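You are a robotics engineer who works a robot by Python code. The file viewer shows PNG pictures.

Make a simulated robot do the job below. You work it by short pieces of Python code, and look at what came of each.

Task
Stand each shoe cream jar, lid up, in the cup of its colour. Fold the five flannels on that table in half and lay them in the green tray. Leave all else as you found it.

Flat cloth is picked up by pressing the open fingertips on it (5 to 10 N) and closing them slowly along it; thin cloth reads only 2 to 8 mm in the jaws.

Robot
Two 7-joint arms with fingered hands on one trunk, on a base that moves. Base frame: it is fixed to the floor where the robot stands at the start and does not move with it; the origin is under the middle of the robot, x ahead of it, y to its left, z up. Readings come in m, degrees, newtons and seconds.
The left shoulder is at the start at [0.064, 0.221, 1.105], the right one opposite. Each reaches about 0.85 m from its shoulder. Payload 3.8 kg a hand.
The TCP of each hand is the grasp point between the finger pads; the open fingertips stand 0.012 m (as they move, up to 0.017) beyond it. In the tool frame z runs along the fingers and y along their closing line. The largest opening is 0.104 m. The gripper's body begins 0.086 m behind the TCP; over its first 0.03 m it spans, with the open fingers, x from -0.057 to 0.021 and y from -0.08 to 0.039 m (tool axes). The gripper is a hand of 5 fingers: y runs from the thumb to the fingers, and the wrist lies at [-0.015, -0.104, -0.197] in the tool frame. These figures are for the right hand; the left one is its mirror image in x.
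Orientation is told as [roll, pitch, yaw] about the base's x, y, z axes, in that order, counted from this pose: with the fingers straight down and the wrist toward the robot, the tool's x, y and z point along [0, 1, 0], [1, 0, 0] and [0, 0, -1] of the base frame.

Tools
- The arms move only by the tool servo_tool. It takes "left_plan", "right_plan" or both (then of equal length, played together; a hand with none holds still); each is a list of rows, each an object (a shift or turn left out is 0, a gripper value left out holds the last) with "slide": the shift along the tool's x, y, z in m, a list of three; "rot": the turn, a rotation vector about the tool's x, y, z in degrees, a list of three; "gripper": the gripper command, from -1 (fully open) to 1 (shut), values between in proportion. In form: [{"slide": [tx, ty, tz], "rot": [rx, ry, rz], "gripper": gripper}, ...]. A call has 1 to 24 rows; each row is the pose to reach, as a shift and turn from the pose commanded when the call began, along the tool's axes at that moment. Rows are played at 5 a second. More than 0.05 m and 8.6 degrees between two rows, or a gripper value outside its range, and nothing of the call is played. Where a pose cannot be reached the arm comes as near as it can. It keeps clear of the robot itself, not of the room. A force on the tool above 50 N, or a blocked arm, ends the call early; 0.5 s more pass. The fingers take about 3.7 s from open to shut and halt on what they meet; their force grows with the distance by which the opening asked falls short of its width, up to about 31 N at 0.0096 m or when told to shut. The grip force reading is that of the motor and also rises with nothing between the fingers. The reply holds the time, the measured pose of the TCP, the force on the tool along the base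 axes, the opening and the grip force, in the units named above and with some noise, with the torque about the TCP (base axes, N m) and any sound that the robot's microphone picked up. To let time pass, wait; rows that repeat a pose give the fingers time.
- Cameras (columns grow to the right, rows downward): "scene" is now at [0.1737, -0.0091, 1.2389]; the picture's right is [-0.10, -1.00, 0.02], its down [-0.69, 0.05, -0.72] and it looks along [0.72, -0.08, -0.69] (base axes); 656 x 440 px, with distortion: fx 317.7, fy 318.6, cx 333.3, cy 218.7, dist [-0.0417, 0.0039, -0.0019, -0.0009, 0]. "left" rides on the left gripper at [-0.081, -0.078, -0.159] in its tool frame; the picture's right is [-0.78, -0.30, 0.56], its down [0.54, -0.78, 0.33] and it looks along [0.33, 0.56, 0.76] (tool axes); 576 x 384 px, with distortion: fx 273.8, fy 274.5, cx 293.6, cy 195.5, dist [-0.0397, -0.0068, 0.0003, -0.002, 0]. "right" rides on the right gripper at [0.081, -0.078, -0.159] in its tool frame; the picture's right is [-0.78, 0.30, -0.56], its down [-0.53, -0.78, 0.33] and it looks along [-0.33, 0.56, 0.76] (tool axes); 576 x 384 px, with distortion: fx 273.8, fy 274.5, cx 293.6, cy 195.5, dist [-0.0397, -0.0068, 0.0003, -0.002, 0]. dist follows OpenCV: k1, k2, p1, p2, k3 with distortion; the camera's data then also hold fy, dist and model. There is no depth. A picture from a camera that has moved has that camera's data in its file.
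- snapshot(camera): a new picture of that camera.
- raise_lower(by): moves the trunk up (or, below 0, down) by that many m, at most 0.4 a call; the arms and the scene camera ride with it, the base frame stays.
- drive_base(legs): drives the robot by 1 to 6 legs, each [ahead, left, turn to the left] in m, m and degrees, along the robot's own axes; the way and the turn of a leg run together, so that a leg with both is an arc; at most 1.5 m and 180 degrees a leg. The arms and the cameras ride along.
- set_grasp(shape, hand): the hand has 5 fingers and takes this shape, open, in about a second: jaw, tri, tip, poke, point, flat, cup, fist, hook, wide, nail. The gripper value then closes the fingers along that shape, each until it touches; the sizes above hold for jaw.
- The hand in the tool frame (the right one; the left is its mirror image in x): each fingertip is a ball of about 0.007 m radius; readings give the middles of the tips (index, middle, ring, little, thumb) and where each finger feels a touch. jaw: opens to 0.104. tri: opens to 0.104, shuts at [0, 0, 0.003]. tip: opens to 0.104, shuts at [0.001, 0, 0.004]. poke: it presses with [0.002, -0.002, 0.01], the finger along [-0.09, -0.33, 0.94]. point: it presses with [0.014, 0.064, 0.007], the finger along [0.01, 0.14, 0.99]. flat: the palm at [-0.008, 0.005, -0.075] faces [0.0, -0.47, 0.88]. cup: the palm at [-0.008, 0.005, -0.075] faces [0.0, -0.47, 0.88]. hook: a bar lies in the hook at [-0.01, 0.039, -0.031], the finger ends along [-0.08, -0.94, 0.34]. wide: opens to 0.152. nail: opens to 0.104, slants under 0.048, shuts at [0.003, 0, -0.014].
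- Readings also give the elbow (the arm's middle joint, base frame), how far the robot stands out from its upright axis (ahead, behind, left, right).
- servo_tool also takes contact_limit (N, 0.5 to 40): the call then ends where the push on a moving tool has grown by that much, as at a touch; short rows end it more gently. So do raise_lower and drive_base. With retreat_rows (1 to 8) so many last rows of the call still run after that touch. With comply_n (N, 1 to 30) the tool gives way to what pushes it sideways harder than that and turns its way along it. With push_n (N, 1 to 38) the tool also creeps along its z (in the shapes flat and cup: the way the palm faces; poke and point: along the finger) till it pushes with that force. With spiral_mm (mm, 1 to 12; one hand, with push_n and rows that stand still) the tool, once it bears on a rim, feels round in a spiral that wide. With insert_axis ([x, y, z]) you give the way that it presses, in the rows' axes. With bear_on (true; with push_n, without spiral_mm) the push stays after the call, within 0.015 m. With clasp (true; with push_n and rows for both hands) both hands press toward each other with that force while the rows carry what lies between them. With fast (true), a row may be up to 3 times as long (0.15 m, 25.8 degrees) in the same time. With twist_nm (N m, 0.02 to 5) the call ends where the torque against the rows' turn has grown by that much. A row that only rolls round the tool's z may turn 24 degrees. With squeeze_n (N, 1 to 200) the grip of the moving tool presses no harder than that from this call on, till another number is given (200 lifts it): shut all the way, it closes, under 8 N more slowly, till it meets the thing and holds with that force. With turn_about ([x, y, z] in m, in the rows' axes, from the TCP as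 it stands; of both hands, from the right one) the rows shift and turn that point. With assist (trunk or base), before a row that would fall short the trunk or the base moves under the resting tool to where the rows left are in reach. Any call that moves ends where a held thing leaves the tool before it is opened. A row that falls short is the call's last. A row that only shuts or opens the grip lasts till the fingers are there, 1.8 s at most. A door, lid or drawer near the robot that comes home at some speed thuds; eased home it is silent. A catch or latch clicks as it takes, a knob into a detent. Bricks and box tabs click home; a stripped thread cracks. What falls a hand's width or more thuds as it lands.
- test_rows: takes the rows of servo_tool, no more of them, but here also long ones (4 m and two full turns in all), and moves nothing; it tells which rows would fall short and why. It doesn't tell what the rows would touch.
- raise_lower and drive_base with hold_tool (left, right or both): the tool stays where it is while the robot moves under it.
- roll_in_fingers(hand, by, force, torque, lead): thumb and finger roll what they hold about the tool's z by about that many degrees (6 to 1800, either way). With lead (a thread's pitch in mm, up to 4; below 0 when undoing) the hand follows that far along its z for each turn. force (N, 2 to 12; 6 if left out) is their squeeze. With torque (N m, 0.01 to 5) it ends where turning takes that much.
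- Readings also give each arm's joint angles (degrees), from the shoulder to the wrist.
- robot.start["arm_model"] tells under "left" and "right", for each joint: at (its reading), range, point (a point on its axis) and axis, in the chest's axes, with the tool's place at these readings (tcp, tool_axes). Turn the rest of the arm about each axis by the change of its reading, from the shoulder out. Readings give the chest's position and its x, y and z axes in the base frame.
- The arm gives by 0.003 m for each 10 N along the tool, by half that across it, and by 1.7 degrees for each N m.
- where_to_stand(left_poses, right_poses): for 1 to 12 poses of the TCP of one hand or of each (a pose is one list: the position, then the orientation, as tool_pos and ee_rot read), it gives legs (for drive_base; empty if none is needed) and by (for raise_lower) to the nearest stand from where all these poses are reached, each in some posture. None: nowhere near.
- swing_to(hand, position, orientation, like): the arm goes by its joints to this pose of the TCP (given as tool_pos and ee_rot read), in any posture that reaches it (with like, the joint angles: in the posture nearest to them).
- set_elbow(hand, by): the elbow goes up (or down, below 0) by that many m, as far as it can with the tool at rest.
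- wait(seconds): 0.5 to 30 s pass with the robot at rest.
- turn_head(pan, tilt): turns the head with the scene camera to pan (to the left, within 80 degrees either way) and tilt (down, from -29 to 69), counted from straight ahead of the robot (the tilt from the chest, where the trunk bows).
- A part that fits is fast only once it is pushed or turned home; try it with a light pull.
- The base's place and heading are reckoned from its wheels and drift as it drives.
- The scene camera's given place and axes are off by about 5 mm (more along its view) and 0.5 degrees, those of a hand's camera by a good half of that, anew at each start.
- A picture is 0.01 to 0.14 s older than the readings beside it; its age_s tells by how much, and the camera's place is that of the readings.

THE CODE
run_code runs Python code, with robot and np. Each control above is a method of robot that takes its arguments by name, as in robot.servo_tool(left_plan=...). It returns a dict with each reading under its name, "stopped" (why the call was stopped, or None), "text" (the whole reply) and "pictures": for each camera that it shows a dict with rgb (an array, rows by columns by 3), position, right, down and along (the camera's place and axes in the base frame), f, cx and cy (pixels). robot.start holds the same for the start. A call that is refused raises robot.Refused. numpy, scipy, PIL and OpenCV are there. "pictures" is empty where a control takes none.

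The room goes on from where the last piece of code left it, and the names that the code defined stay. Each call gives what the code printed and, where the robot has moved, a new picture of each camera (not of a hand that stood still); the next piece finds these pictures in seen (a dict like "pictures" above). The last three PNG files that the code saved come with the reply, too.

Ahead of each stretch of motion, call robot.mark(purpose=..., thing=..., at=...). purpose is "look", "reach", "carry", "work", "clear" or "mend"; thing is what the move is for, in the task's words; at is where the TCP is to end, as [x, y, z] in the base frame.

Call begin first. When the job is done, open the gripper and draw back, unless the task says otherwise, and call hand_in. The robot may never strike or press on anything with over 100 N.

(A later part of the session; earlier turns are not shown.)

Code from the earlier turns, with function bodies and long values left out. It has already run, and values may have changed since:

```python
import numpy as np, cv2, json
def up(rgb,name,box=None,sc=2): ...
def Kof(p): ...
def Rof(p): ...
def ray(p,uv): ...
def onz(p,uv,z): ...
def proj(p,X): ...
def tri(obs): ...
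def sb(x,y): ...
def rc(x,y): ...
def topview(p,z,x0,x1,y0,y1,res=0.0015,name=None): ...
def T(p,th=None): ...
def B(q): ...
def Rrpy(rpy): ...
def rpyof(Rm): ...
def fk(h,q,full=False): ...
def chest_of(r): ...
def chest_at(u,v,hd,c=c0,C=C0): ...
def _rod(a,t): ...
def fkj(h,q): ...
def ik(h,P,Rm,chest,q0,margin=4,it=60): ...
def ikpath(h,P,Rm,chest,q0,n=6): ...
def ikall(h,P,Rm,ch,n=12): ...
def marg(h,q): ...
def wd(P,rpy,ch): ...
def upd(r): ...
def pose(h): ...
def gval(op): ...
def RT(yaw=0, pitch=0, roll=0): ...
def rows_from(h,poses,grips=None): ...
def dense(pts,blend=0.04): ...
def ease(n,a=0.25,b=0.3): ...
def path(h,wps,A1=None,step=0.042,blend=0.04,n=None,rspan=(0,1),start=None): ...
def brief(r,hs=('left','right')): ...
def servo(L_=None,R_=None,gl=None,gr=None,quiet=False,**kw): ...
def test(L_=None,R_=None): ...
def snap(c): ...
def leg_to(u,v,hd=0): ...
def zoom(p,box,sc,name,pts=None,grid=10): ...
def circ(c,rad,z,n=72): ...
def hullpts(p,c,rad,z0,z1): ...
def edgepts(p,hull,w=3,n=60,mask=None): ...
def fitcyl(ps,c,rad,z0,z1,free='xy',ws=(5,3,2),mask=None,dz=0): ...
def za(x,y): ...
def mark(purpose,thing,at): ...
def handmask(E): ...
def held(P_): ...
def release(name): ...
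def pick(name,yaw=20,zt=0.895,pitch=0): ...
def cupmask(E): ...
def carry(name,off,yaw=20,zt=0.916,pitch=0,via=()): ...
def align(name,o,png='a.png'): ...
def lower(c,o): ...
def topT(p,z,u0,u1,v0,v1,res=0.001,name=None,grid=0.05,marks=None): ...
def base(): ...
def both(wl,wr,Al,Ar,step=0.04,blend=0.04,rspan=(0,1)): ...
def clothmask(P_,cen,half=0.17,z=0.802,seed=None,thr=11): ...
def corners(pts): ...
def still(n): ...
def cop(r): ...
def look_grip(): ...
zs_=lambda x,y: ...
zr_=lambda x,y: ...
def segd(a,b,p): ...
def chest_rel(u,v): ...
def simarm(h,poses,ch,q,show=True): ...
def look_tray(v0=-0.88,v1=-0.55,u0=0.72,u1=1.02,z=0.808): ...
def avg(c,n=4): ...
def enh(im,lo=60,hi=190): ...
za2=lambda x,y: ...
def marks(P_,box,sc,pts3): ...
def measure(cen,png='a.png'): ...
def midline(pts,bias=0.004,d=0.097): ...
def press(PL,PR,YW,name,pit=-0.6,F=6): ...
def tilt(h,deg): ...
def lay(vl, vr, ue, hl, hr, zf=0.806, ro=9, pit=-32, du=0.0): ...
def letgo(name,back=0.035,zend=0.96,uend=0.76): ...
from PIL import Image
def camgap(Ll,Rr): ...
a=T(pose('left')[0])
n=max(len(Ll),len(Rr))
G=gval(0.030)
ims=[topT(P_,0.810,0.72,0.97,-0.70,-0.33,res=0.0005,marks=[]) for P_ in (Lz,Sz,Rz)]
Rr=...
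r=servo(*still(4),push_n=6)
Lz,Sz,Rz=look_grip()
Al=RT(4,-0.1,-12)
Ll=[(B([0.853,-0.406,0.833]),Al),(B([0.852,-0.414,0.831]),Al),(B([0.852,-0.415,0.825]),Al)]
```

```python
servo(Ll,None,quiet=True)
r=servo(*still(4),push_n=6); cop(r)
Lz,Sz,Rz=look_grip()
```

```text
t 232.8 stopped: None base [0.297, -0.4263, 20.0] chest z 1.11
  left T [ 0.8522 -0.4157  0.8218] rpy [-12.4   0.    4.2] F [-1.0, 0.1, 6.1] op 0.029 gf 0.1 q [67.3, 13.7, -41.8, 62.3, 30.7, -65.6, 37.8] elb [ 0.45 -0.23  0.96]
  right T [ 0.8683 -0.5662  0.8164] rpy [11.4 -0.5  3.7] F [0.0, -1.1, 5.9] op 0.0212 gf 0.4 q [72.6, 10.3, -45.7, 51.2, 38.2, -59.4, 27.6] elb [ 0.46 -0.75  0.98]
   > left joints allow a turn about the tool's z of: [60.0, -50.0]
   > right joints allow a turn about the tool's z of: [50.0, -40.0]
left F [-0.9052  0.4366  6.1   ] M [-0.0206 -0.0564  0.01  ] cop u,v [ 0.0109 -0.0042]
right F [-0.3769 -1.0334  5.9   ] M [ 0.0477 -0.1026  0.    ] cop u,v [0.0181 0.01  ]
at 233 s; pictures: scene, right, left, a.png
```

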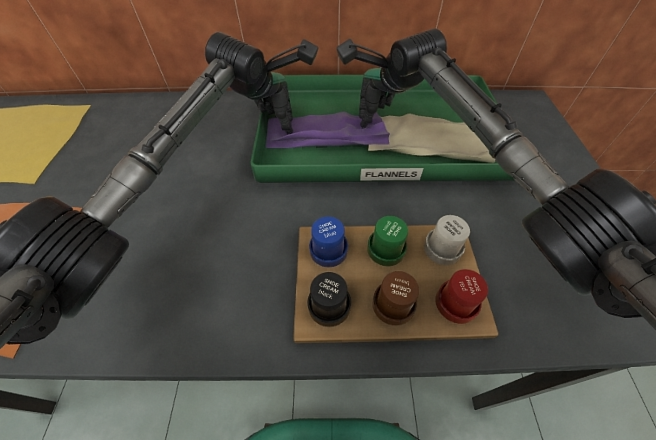

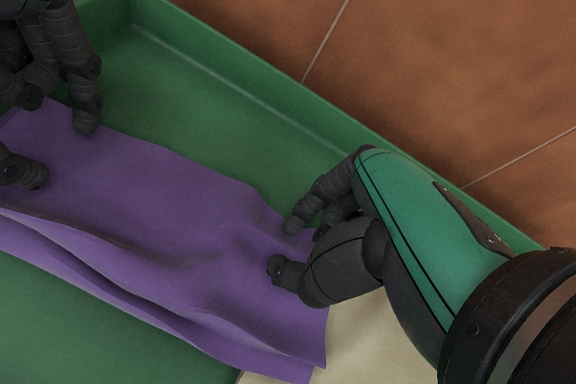

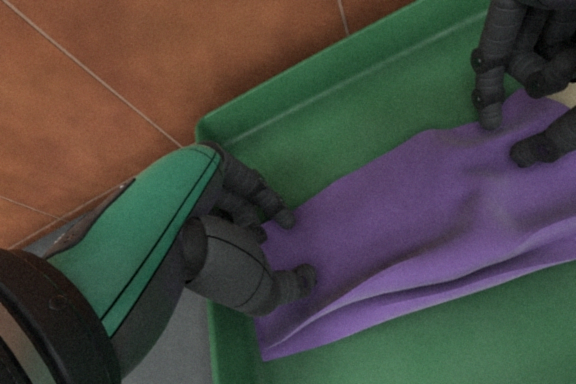

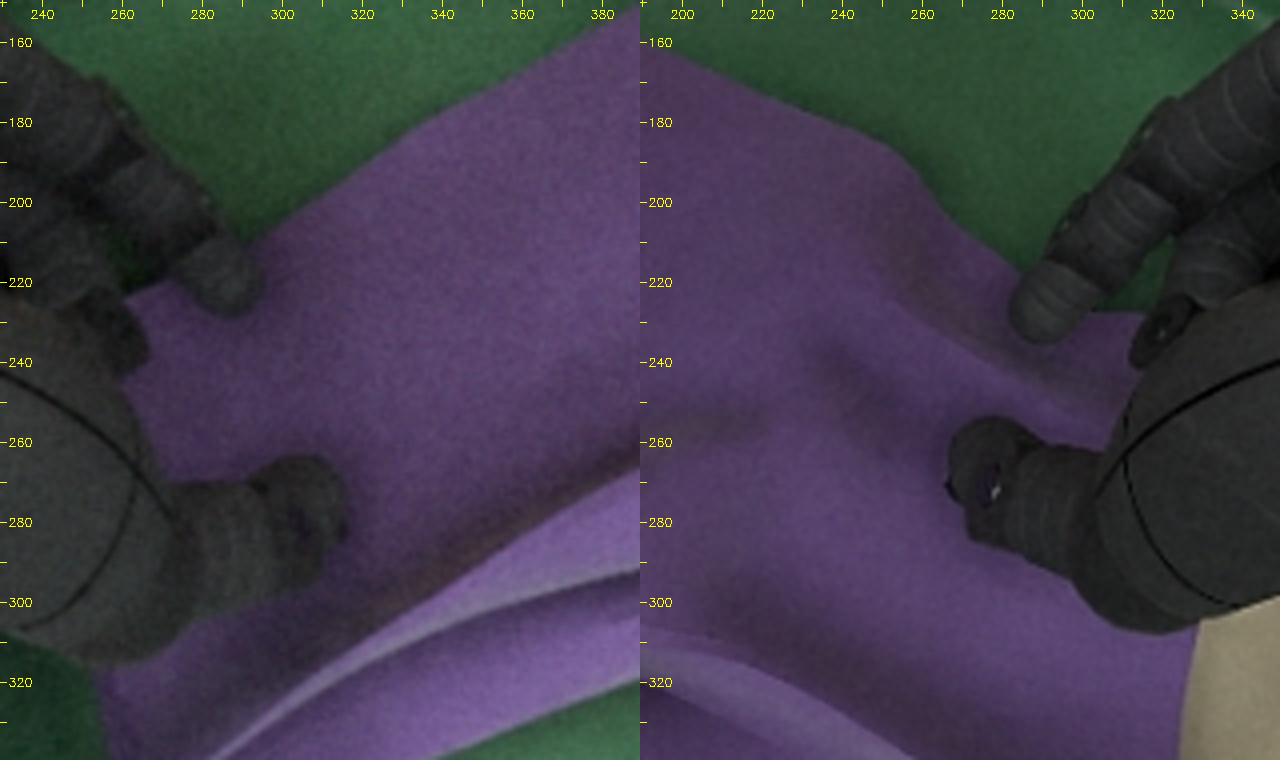

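```python
def lean_close(dl,dr,n=7,sq=15):
    def rows(h,d):
        A=pose(h)[1]; rv=A.T@B([0,1,0])*d
        return [{'slide':[0,0,0],'rot':[float(x) for x in rv],'gripper':1}]*n
    r=upd(robot.servo_tool(left_plan=rows('left',dl),right_plan=rows('right',dr),squeeze_n=sq)); brief(r); cop(r); return r
r=lean_close(-1.0,-1.0)
Lz,Sz,Rz=look_grip()
ims=[topT(P_,0.810,0.72,0.97,-0.70,-0.33,res=0.0005,marks=[]) for P_ in (Lz,Sz,Rz)]
Image.fromarray(np.vstack(ims)).save('b.png')
```

```text
t 234.8 stopped: None base [0.297, -0.4263, 20.0] chest z 1.11
  left T [ 0.8519 -0.4159  0.8214] rpy [-12.5  -0.5   4.2] F [0.4, -0.2, 5.1] op 0.0003 gf 14.6 q [66.8, 14.0, -41.8, 63.2, 30.3, -65.3, 38.3] elb [ 0.45 -0.23  0.96]
  right T [ 0.8681 -0.5658  0.8151] rpy [11.5 -1.1  3.7] F [-0.2, 0.3, 3.7] op 0.0113 gf 14.9 q [71.9, 10.7, -45.8, 52.3, 37.7, -58.9, 28.1] elb [ 0.46 -0.76  0.98]
   > left_touch: [-, -, -, [0.0469, 0.0145, -0.0374], -]
   > left joints allow a turn about the tool's z of: [60.0, -60.0]
   > right joints allow a turn about the tool's z of: [50.0, -40.0]
left F [ 0.3073 -0.325   5.1   ] M [-0.0059  0.1299 -0.03  ] cop u,v [-0.0261 -0.0004]
right F [-0.0851  0.3504  3.7   ] M [0.0701 0.017  0.03  ] cop u,v [-0.0043  0.0179]
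at 235 s; pictures: scene, right, left, a.png, b.png
```

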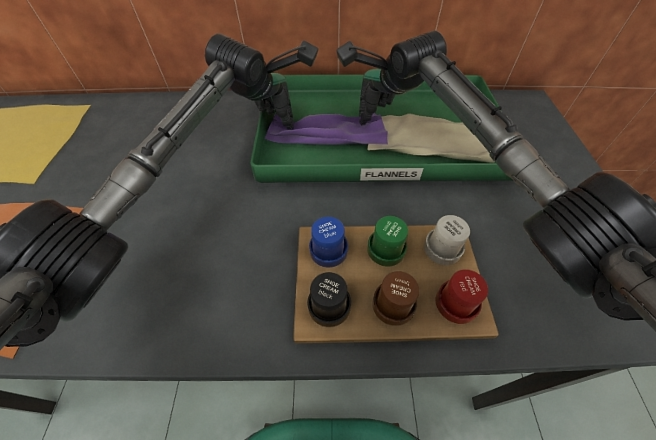

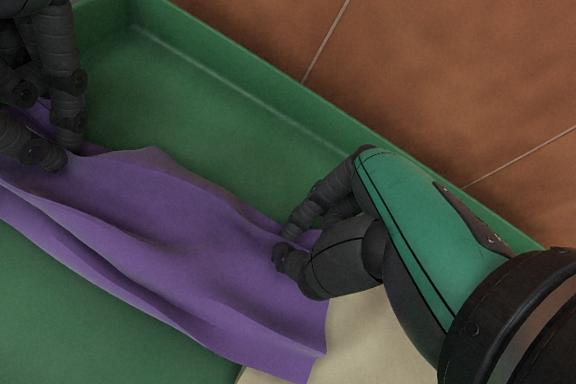

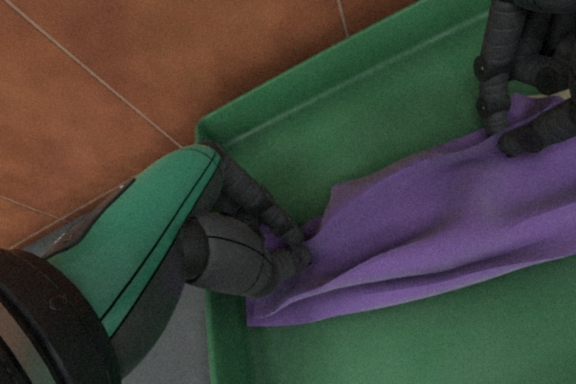

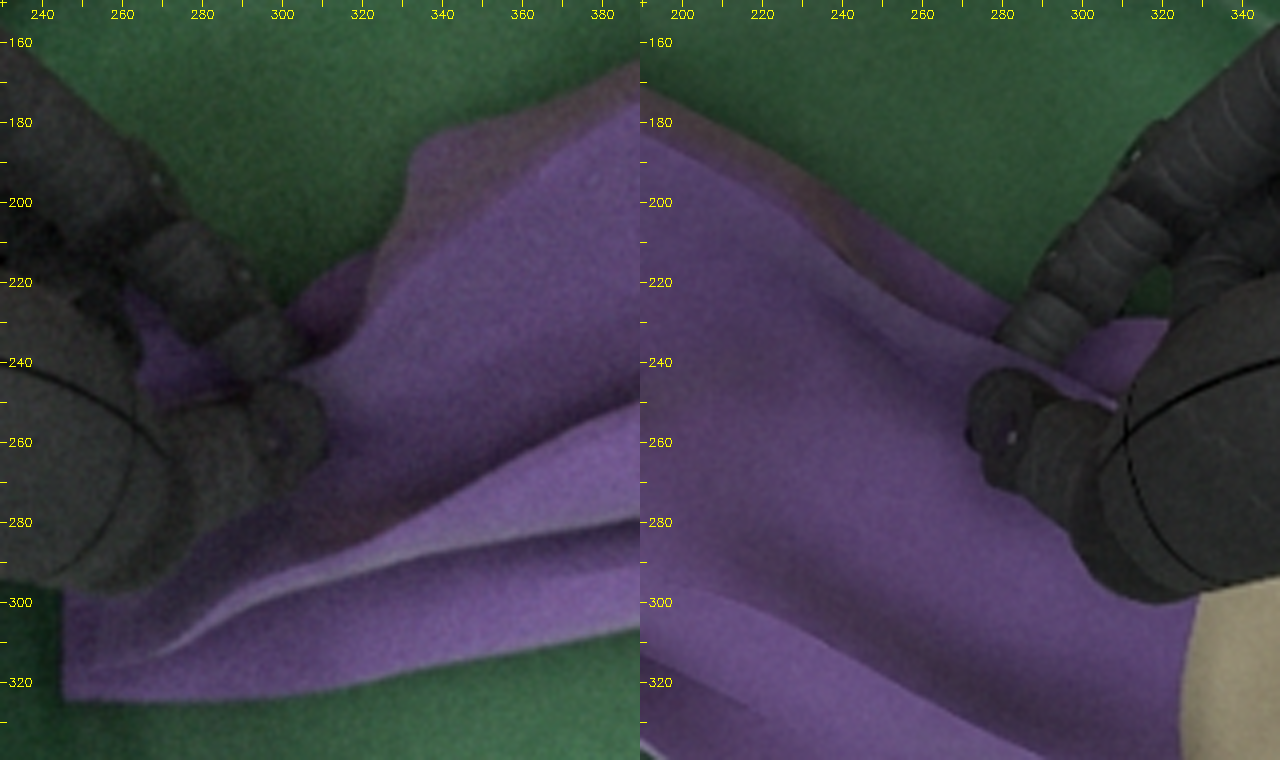

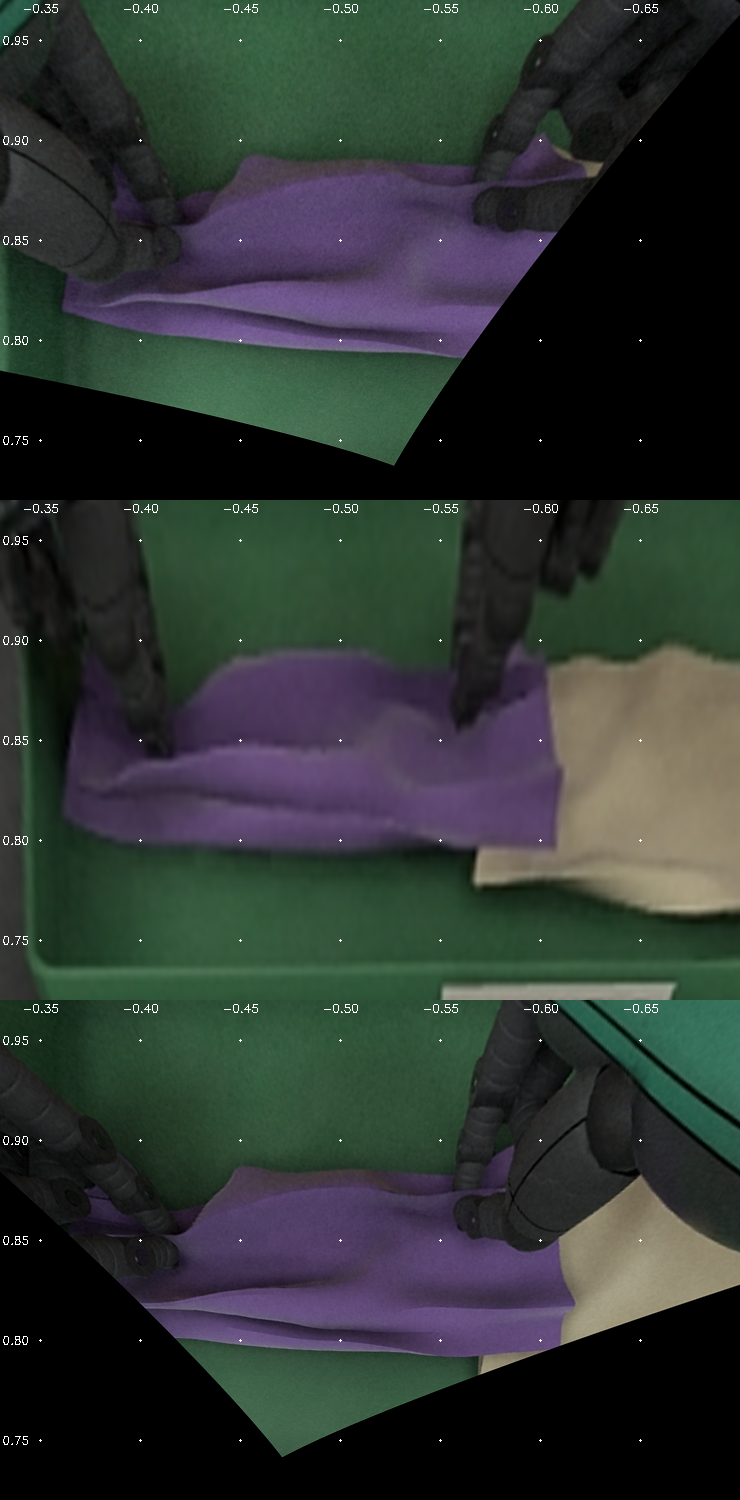

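```python
a,b=T(pose('left')[0]),T(pose('right')[0])
mark("mend","purple flannel",B(b+[-0.012,0,0.04]))
Ll,Rr=both([B(a+[-0.002,-0.001,0.015]),B(a+[-0.010,-0.001,0.04])],[B(b+[-0.002,-0.001,0.015]),B(b+[-0.012,-0.001,0.045])],None,None,step=0.012,blend=0.01)
r=servo(Ll,Rr)
Lz,Sz,Rz=look_grip()
zoom(Sz,(240,60,430,190),6,'b.png');
```

```text
t 236.5 stopped: None base [0.297, -0.4263, 20.0] chest z 1.11
  left T [ 0.8422 -0.4172  0.8584] rpy [-12.4  -0.5   4.2] F [0.3, 0.3, -0.4] op 0.0 gf 14.7 q [67.8, 15.5, -40.7, 69.3, 30.7, -71.4, 39.6] elb [ 0.45 -0.22  0.96]
  right T [ 0.8562 -0.568   0.8572] rpy [11.4 -1.   3.6] F [0.1, -0.5, 0.0] op 0.011 gf 15.4 q [72.5, 13.7, -44.5, 61.1, 37.8, -66.1, 30.8] elb [ 0.46 -0.77  0.98]
   > left joints allow a turn about the tool's z of: [70.0, -60.0]
   > right joints allow a turn about the tool's z of: [60.0, -50.0]
at 237 s; pictures: scene, right, left, a.png, b.png
```

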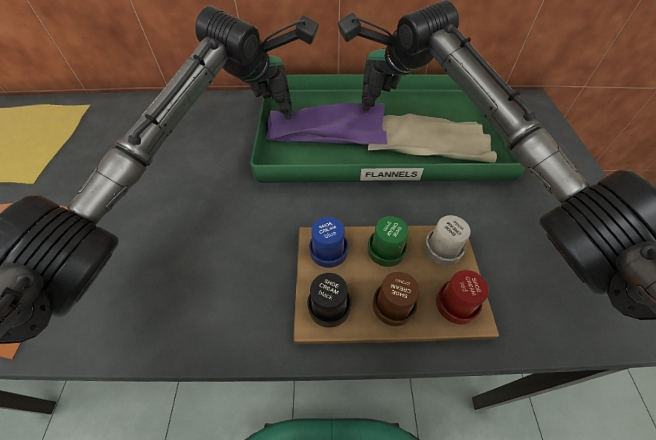

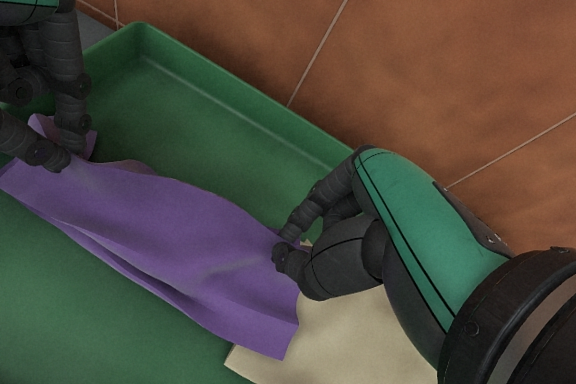

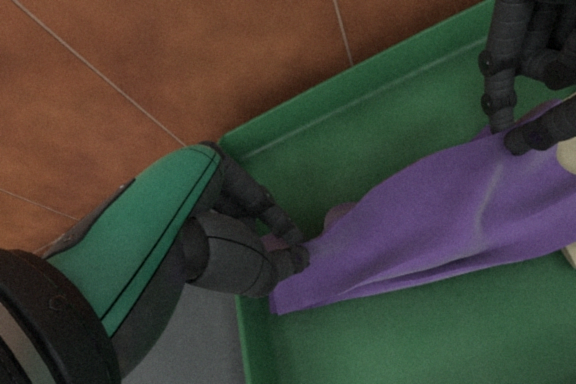

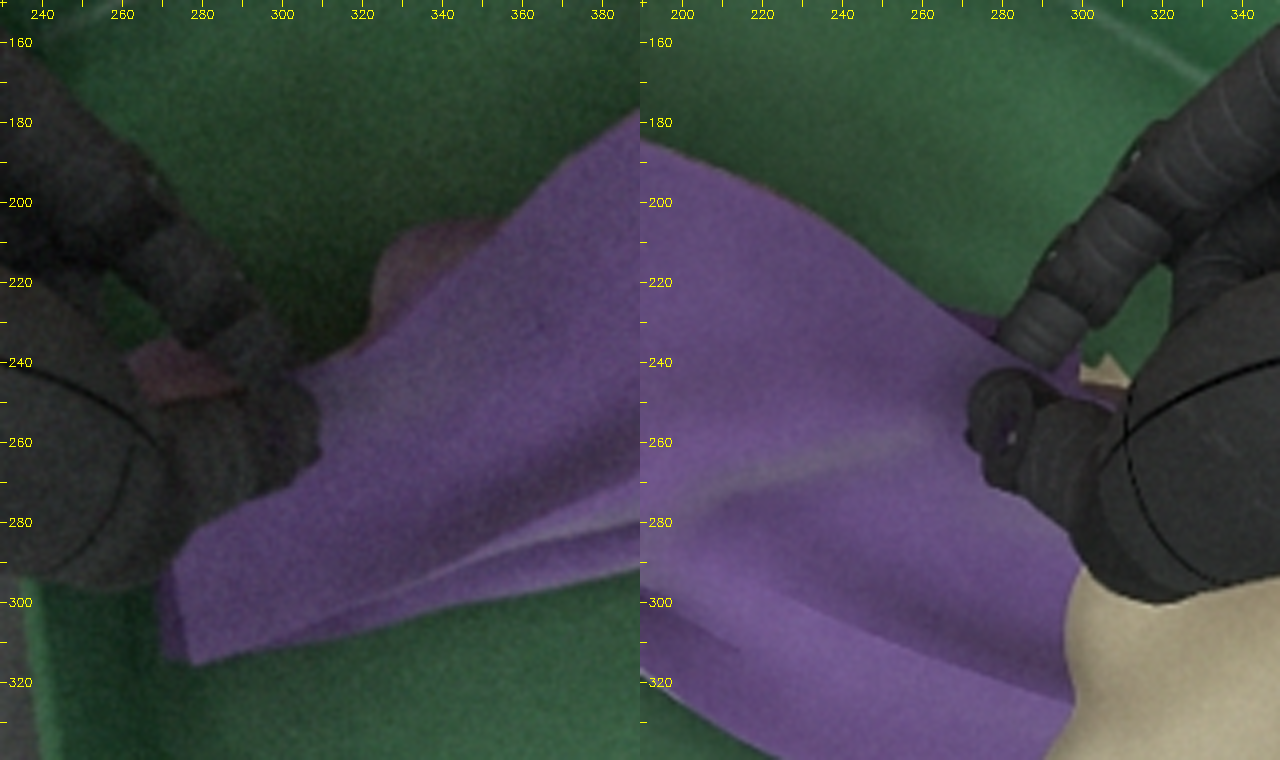

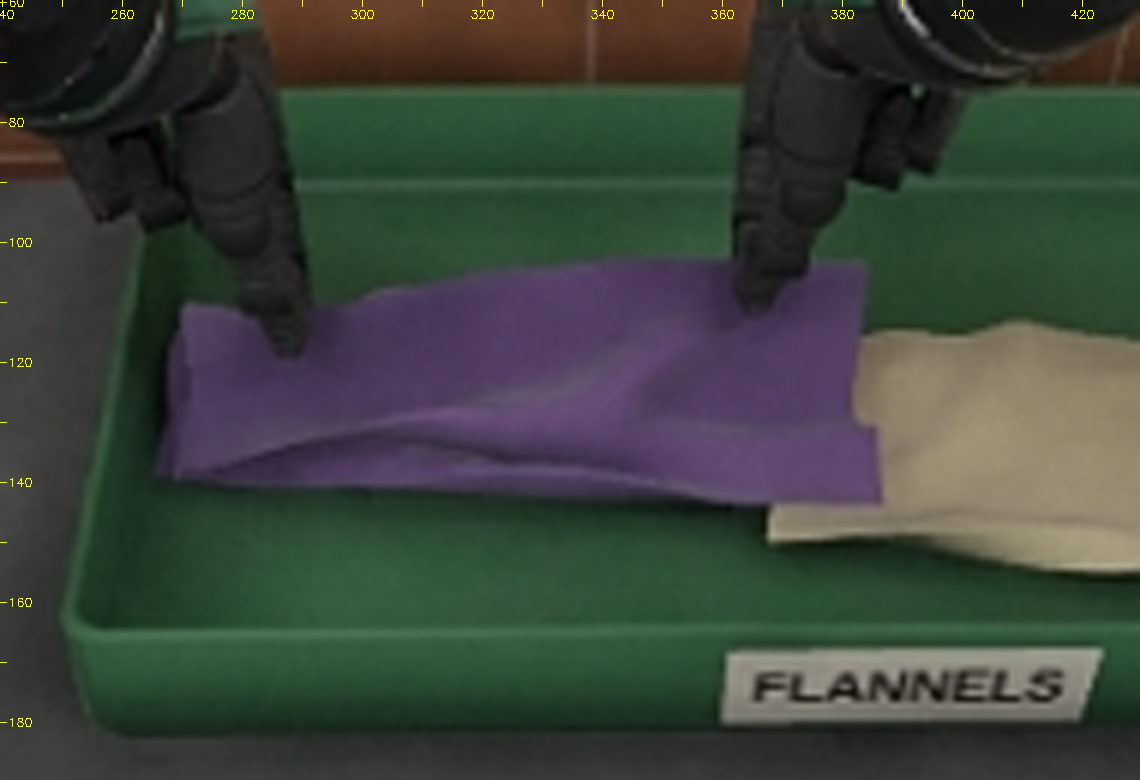

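```python
a,b=T(pose('left')[0]),T(pose('right')[0])
mark("mend","purple flannel",B([0.815,b[1],0.925]))
Ll,Rr=both([B([0.82,a[1]+0.002,0.895]),B([0.812,a[1]+0.003,0.925])],[B([0.825,b[1]-0.001,0.895]),B([0.815,b[1]-0.002,0.925])],RT(2,-3,-12.4),RT(2,-3,11.5),step=0.018,blend=0.02)
r=servo(Ll,Rr)
Lz,Sz,Rz=look_grip()
zoom(Sz,(240,50,430,190),6,'b.png');
```

```text
t 239.2 stopped: None base [0.297, -0.4263, 20.0] chest z 1.11
  left T [ 0.8113 -0.4148  0.9248] rpy [-12.1  -3.2   1.8] F [0.5, 0.0, -0.7] op 0.0 gf 15.2 q [67.9, 19.7, -38.1, 83.2, 32.5, -80.1, 40.3] elb [ 0.45 -0.2   0.97]
  right T [ 0.815  -0.5693  0.9248] rpy [11.4 -2.6  2.4] F [0.0, -0.4, 0.0] op 0.0107 gf 14.7 q [71.5, 19.4, -42.2, 79.7, 36.8, -78.0, 38.3] elb [ 0.45 -0.8   0.98]
   > left joints allow a turn about the tool's z of: [90.0, -90.0]
   > right joints allow a turn about the tool's z of: [80.0, -80.0]
at 240 s; pictures: scene, right, left, a.png, b.png
```

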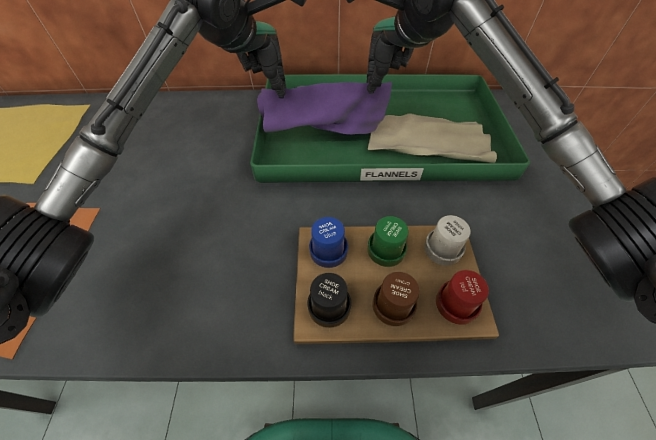

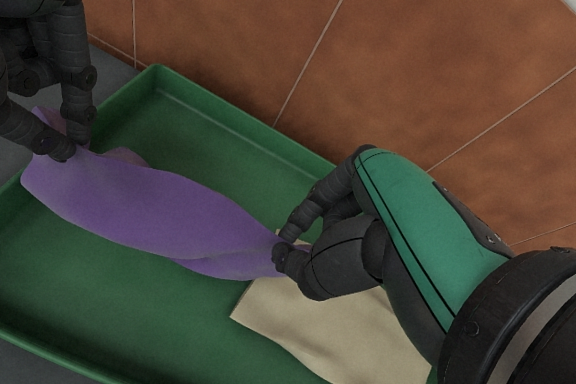

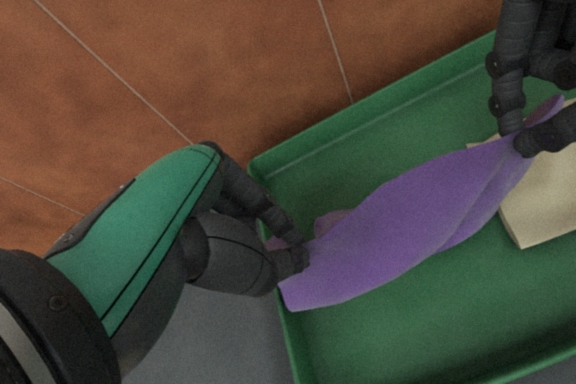

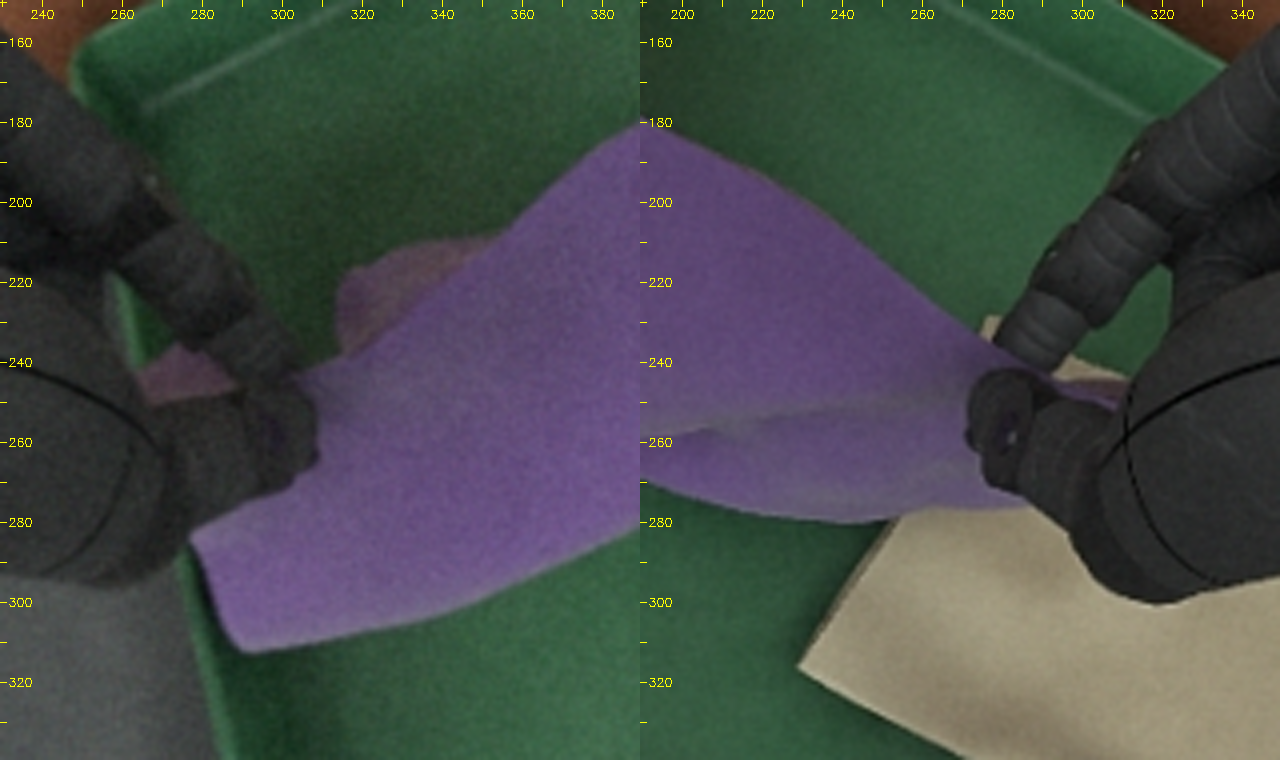

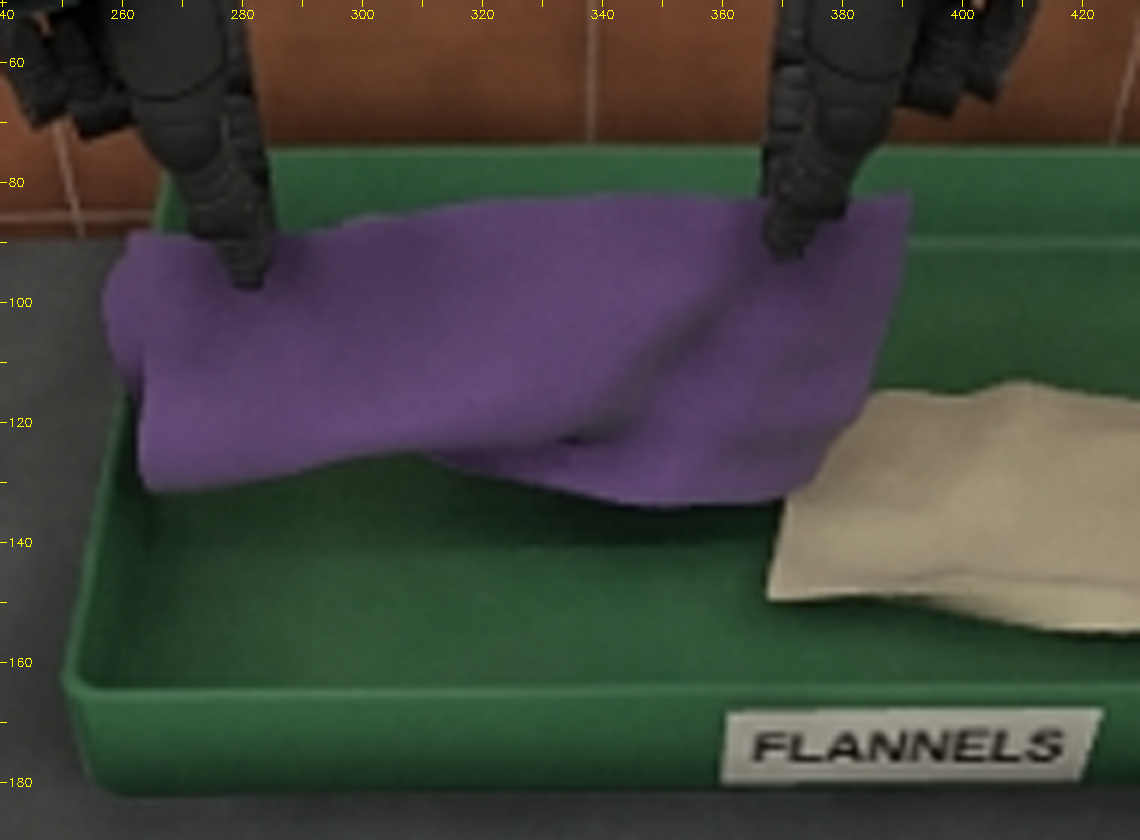

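```python
Lz,Sz,Rz=avg('left',8),avg('scene',8),avg('right',8)
def st(im,lo=2,hi=99.5):
    im=im.astype(float); a,b=np.percentile(im,lo),np.percentile(im,hi); return (np.clip((im-a)/(b-a),0,1)**0.8*255).astype(np.uint8)
Image.fromarray(st(zoom(Rz,(0,80,330,300),4,None))).save('a.png')
Image.fromarray(st(zoom(Lz,(246,80,576,330),4,None))).save('b.png')
Image.fromarray(st(zoom(Sz,(245,70,405,160),8,None))).save('c.png')
```

```text
at 240 s; pictures: a.png, b.png, c.png
```

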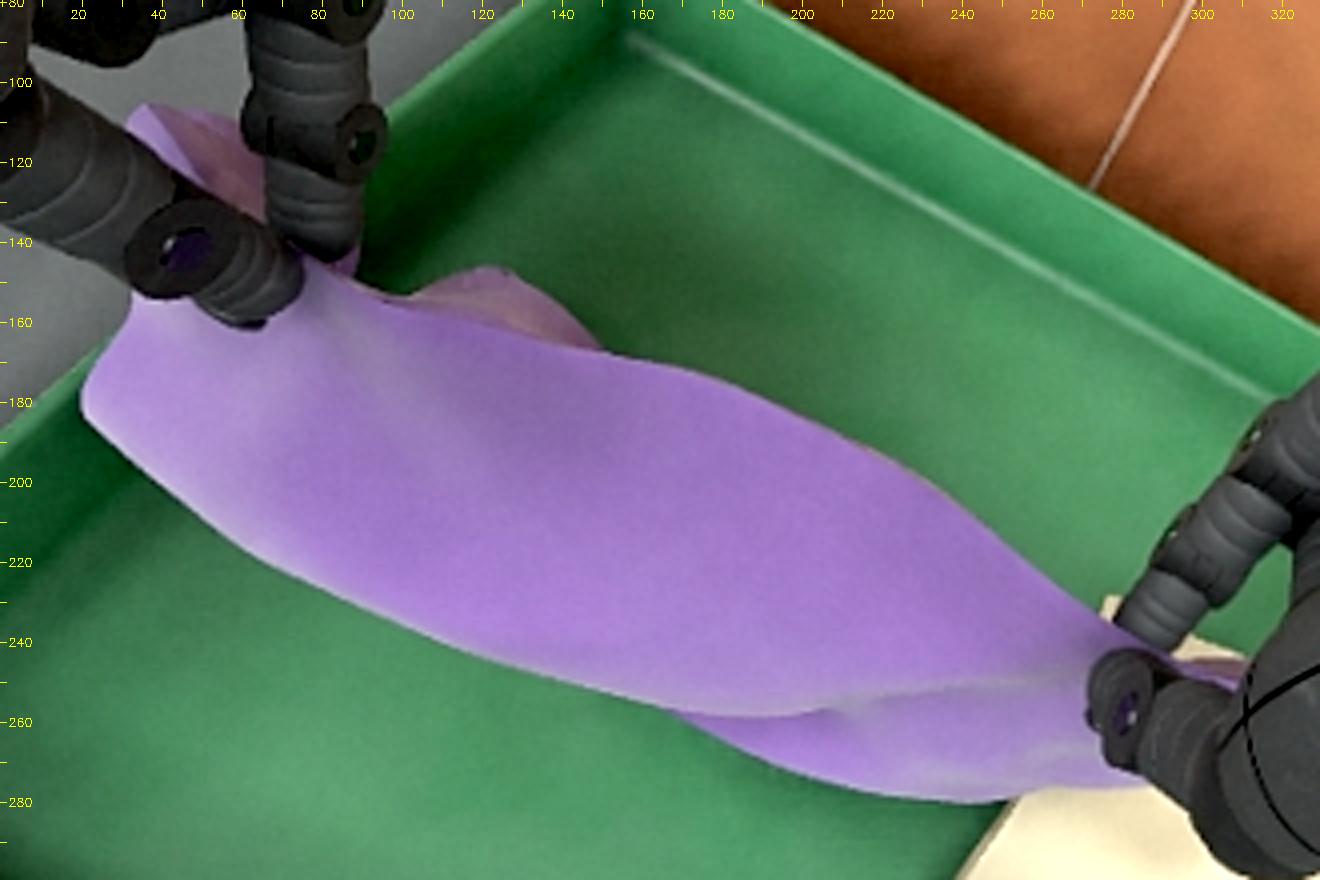

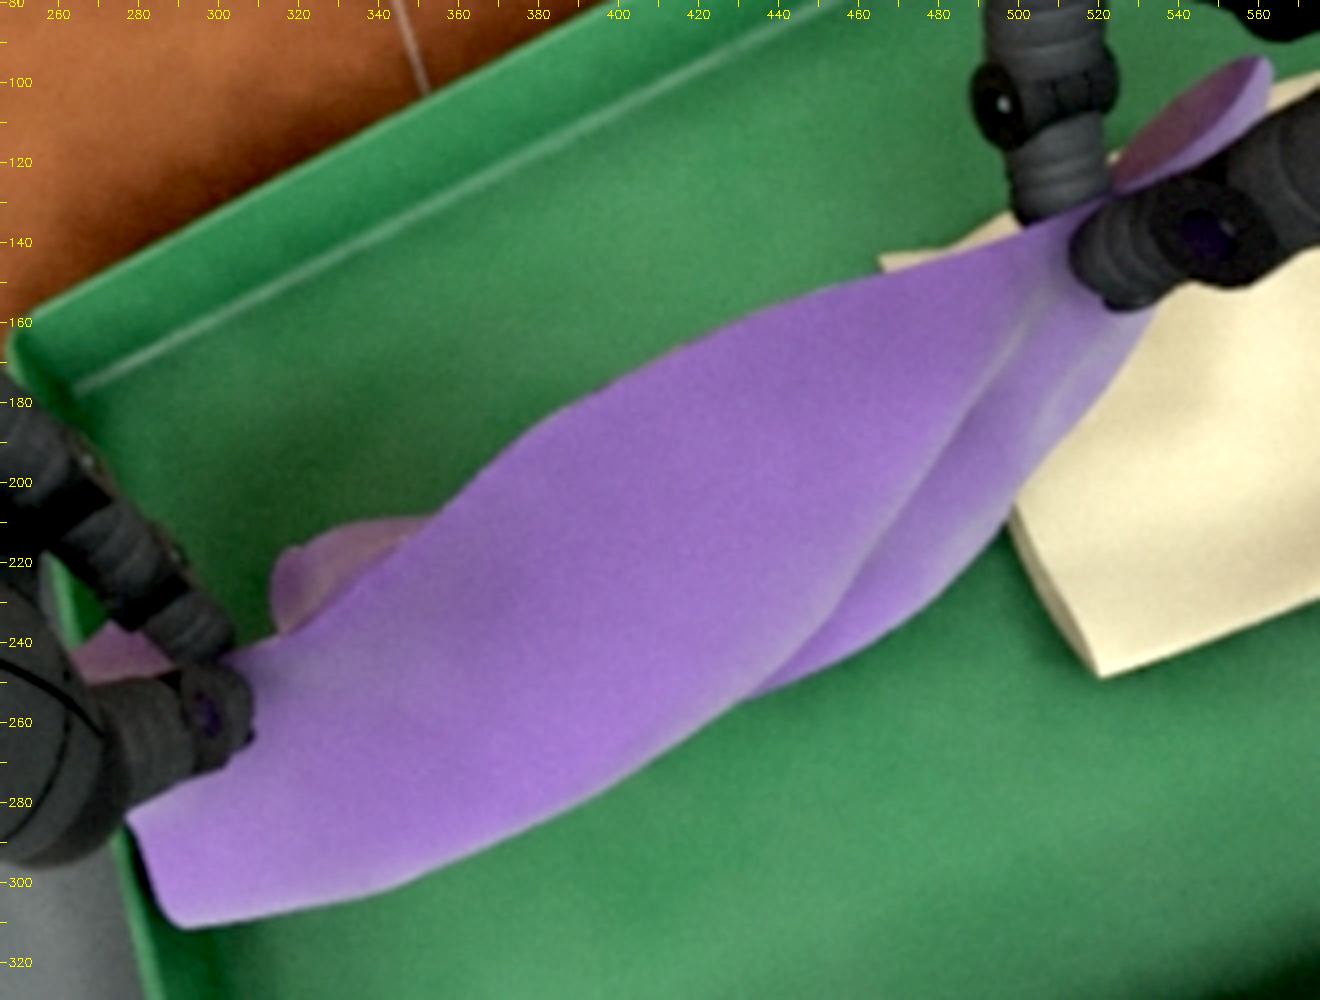

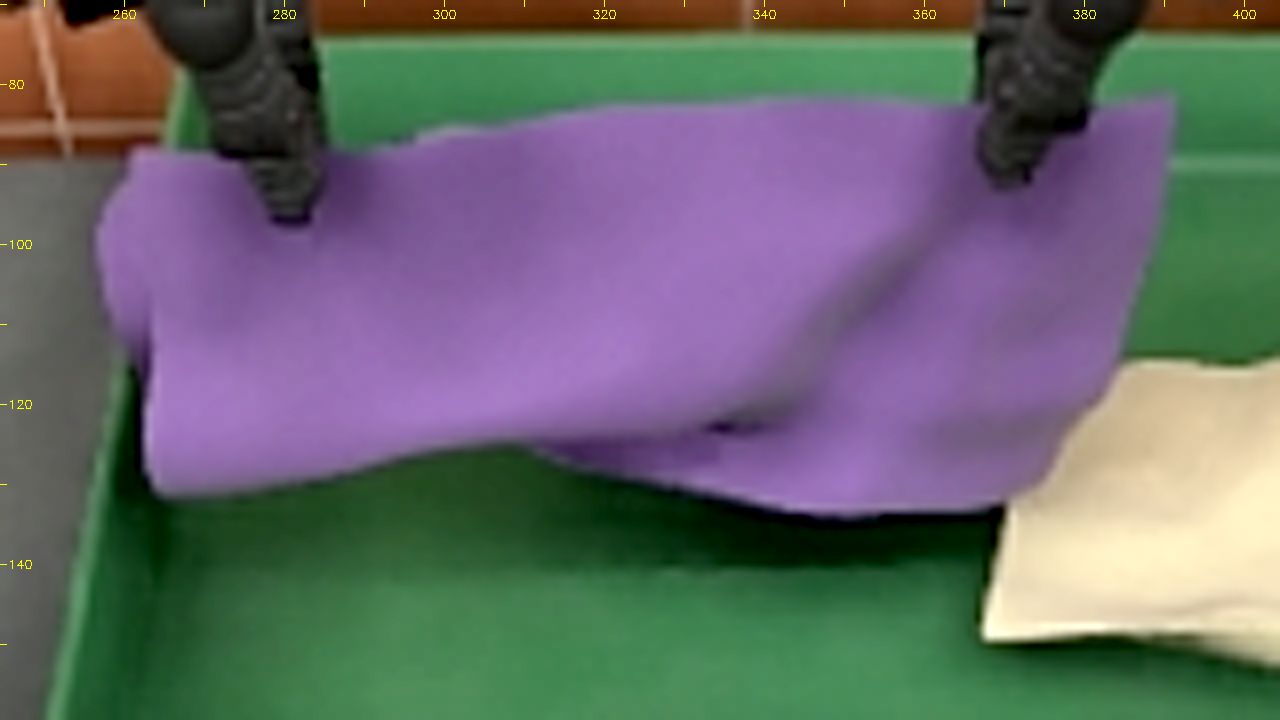

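```python
X,e=tri([(Sz,(263.5,130.5)),(Lz,(290,311)),(Rz,(21,182))]); print('lobe corner',T(X),e)
X,e=tri([(Sz,(261.3,88.5)),(Rz,(36,106))]); print('ridge left end',T(X),e)
X,e=tri([(Sz,(391,81.5)),(Lz,(561,94))]); print('ridge right end',T(X),e)
X,e=tri([(Sz,(310,125.5)),(Lz,(432,255))]); print('cross',T(X),e)
X,e=tri([(Sz,(350,134)),(Lz,(470,238)),(Rz,(235,280))]); print('low',T(X),e)
for uv in [(263.5,131),(280,130),(310,125.5),(350,134),(372,132)]:
    d=T(ray(Sz,uv)); o=T(Sz['position']); print(uv,[np.round(o+d*(u-o[0])/d[0],3) for u in (0.78,0.81)])
for uv in [(521,248),(465,144)]: print('cream corner',T(onz(Lz,uv,0.81)))
for uv in [(229,316.5),(276,229)]: print('cream corner',T(onz(Rz,uv,0.81)))
```

```text
lobe corner [ 0.7926 -0.3671  0.8451] [array([-0.7, -0.6]), array([-0.1,  1.2]), array([2.7, 1.2])]
ridge left end [ 0.8243 -0.3718  0.9107] [array([0.2, 0.2]), array([-0.4, -0.6])]
ridge right end [ 0.8248 -0.6043  0.9283] [array([ 1.7, -2.2]), array([-3.9,  7.2])]
cross [ 0.7783 -0.4777  0.8737] [array([10.6, -3.8]), array([-21.1,  18.1])]
low [ 0.8019 -0.5433  0.829 ] [array([ 5.4, -0.3]), array([ 0.7, -5.7]), array([-14.9,  -1.9])]
(263.5, 131) [array([ 0.78 , -0.371,  0.852]), array([ 0.81 , -0.363,  0.829])]
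(280, 130) [array([ 0.78 , -0.402,  0.854]), array([ 0.81 , -0.396,  0.831])]
(310, 125.5) [array([ 0.78 , -0.458,  0.864]), array([ 0.81 , -0.455,  0.842])]
(350, 134) [array([ 0.78 , -0.531,  0.845]), array([ 0.81 , -0.533,  0.822])]
(372, 132) [array([ 0.78 , -0.572,  0.85 ]), array([ 0.81 , -0.577,  0.827])]
cream corner [ 0.7774 -0.5767  0.81  ]
cream corner [ 0.8986 -0.6009  0.81  ]
cream corner [ 0.7786 -0.569   0.81  ]
cream corner [ 0.8869 -0.5769  0.81  ]
at 240 s; pictures: none, as the robot has not moved
```

```python
vl,vr=-0.416,-0.571
mark("mend","purple flannel",B([0.835,vr,0.83]))
wl=[B([0.765,vl,0.922]),B([0.752,vl,0.895]),B([0.776,vl,0.874]),B([0.804,vl,0.853]),B([0.826,vl,0.832])]
wr=[B([0.762,vr,0.932]),B([0.748,vr,0.908]),B([0.777,vr,0.885]),B([0.812,vr,0.858]),B([0.838,vr,0.832])]
Ll,Rr=both(wl,wr,RT(1,0,-12.4),RT(1,0,11.5),step=0.016,blend=0.018)
print(len(Ll)); 
tx=robot.test_rows(left_plan=rows_from('left',Ll),right_plan=rows_from('right',Rr))['text']; print(tx[:200])
if tx.startswith('every'):
    r=servo(Ll,Rr)
    Lz,Sz,Rz=look_grip()
    ims=[topT(P_,0.810,0.69,0.94,-0.70,-0.33,res=0.0005,marks=[]) for P_ in (Lz,Sz,Rz)]
    Image.fromarray(np.vstack(ims)).save('b.png')
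```

```text
16
every row is in reach
left fingertips at the last pose, as now bent (base frame): [[0.923, -0.109, 0.829], [0.908, -0.088, 0.888], [0.9, -0.073, 0.89], [0.895, -0.061, 0.893], [0.91, -0.111, 0.829]]
r
t 243.2 stopped: None base [0.297, -0.4263, 20.0] chest z 1.1091
  left T [ 0.8268 -0.4159  0.8325] rpy [-12.6  -0.2   1.3] F [0.5, 0.2, -0.1] op 0.0 gf 15.1 q [63.7, 17.7, -40.7, 73.0, 32.2, -69.5, 37.6] elb [ 0.44 -0.21  0.95]
  right T [ 0.8386 -0.5711  0.8324] rpy [11.5 -0.4  0.9] F [-0.3, -0.1, 0.4] op 0.0107 gf 15.6 q [67.9, 16.0, -45.0, 67.4, 34.5, -66.9, 36.4] elb [ 0.45 -0.78  0.96]
   > left joints allow a turn about the tool's z of: [70.0, -70.0]
   > right joints allow a turn about the tool's z of: [60.0, -60.0]
at 243 s; pictures: scene, right, left, a.png, b.png
```

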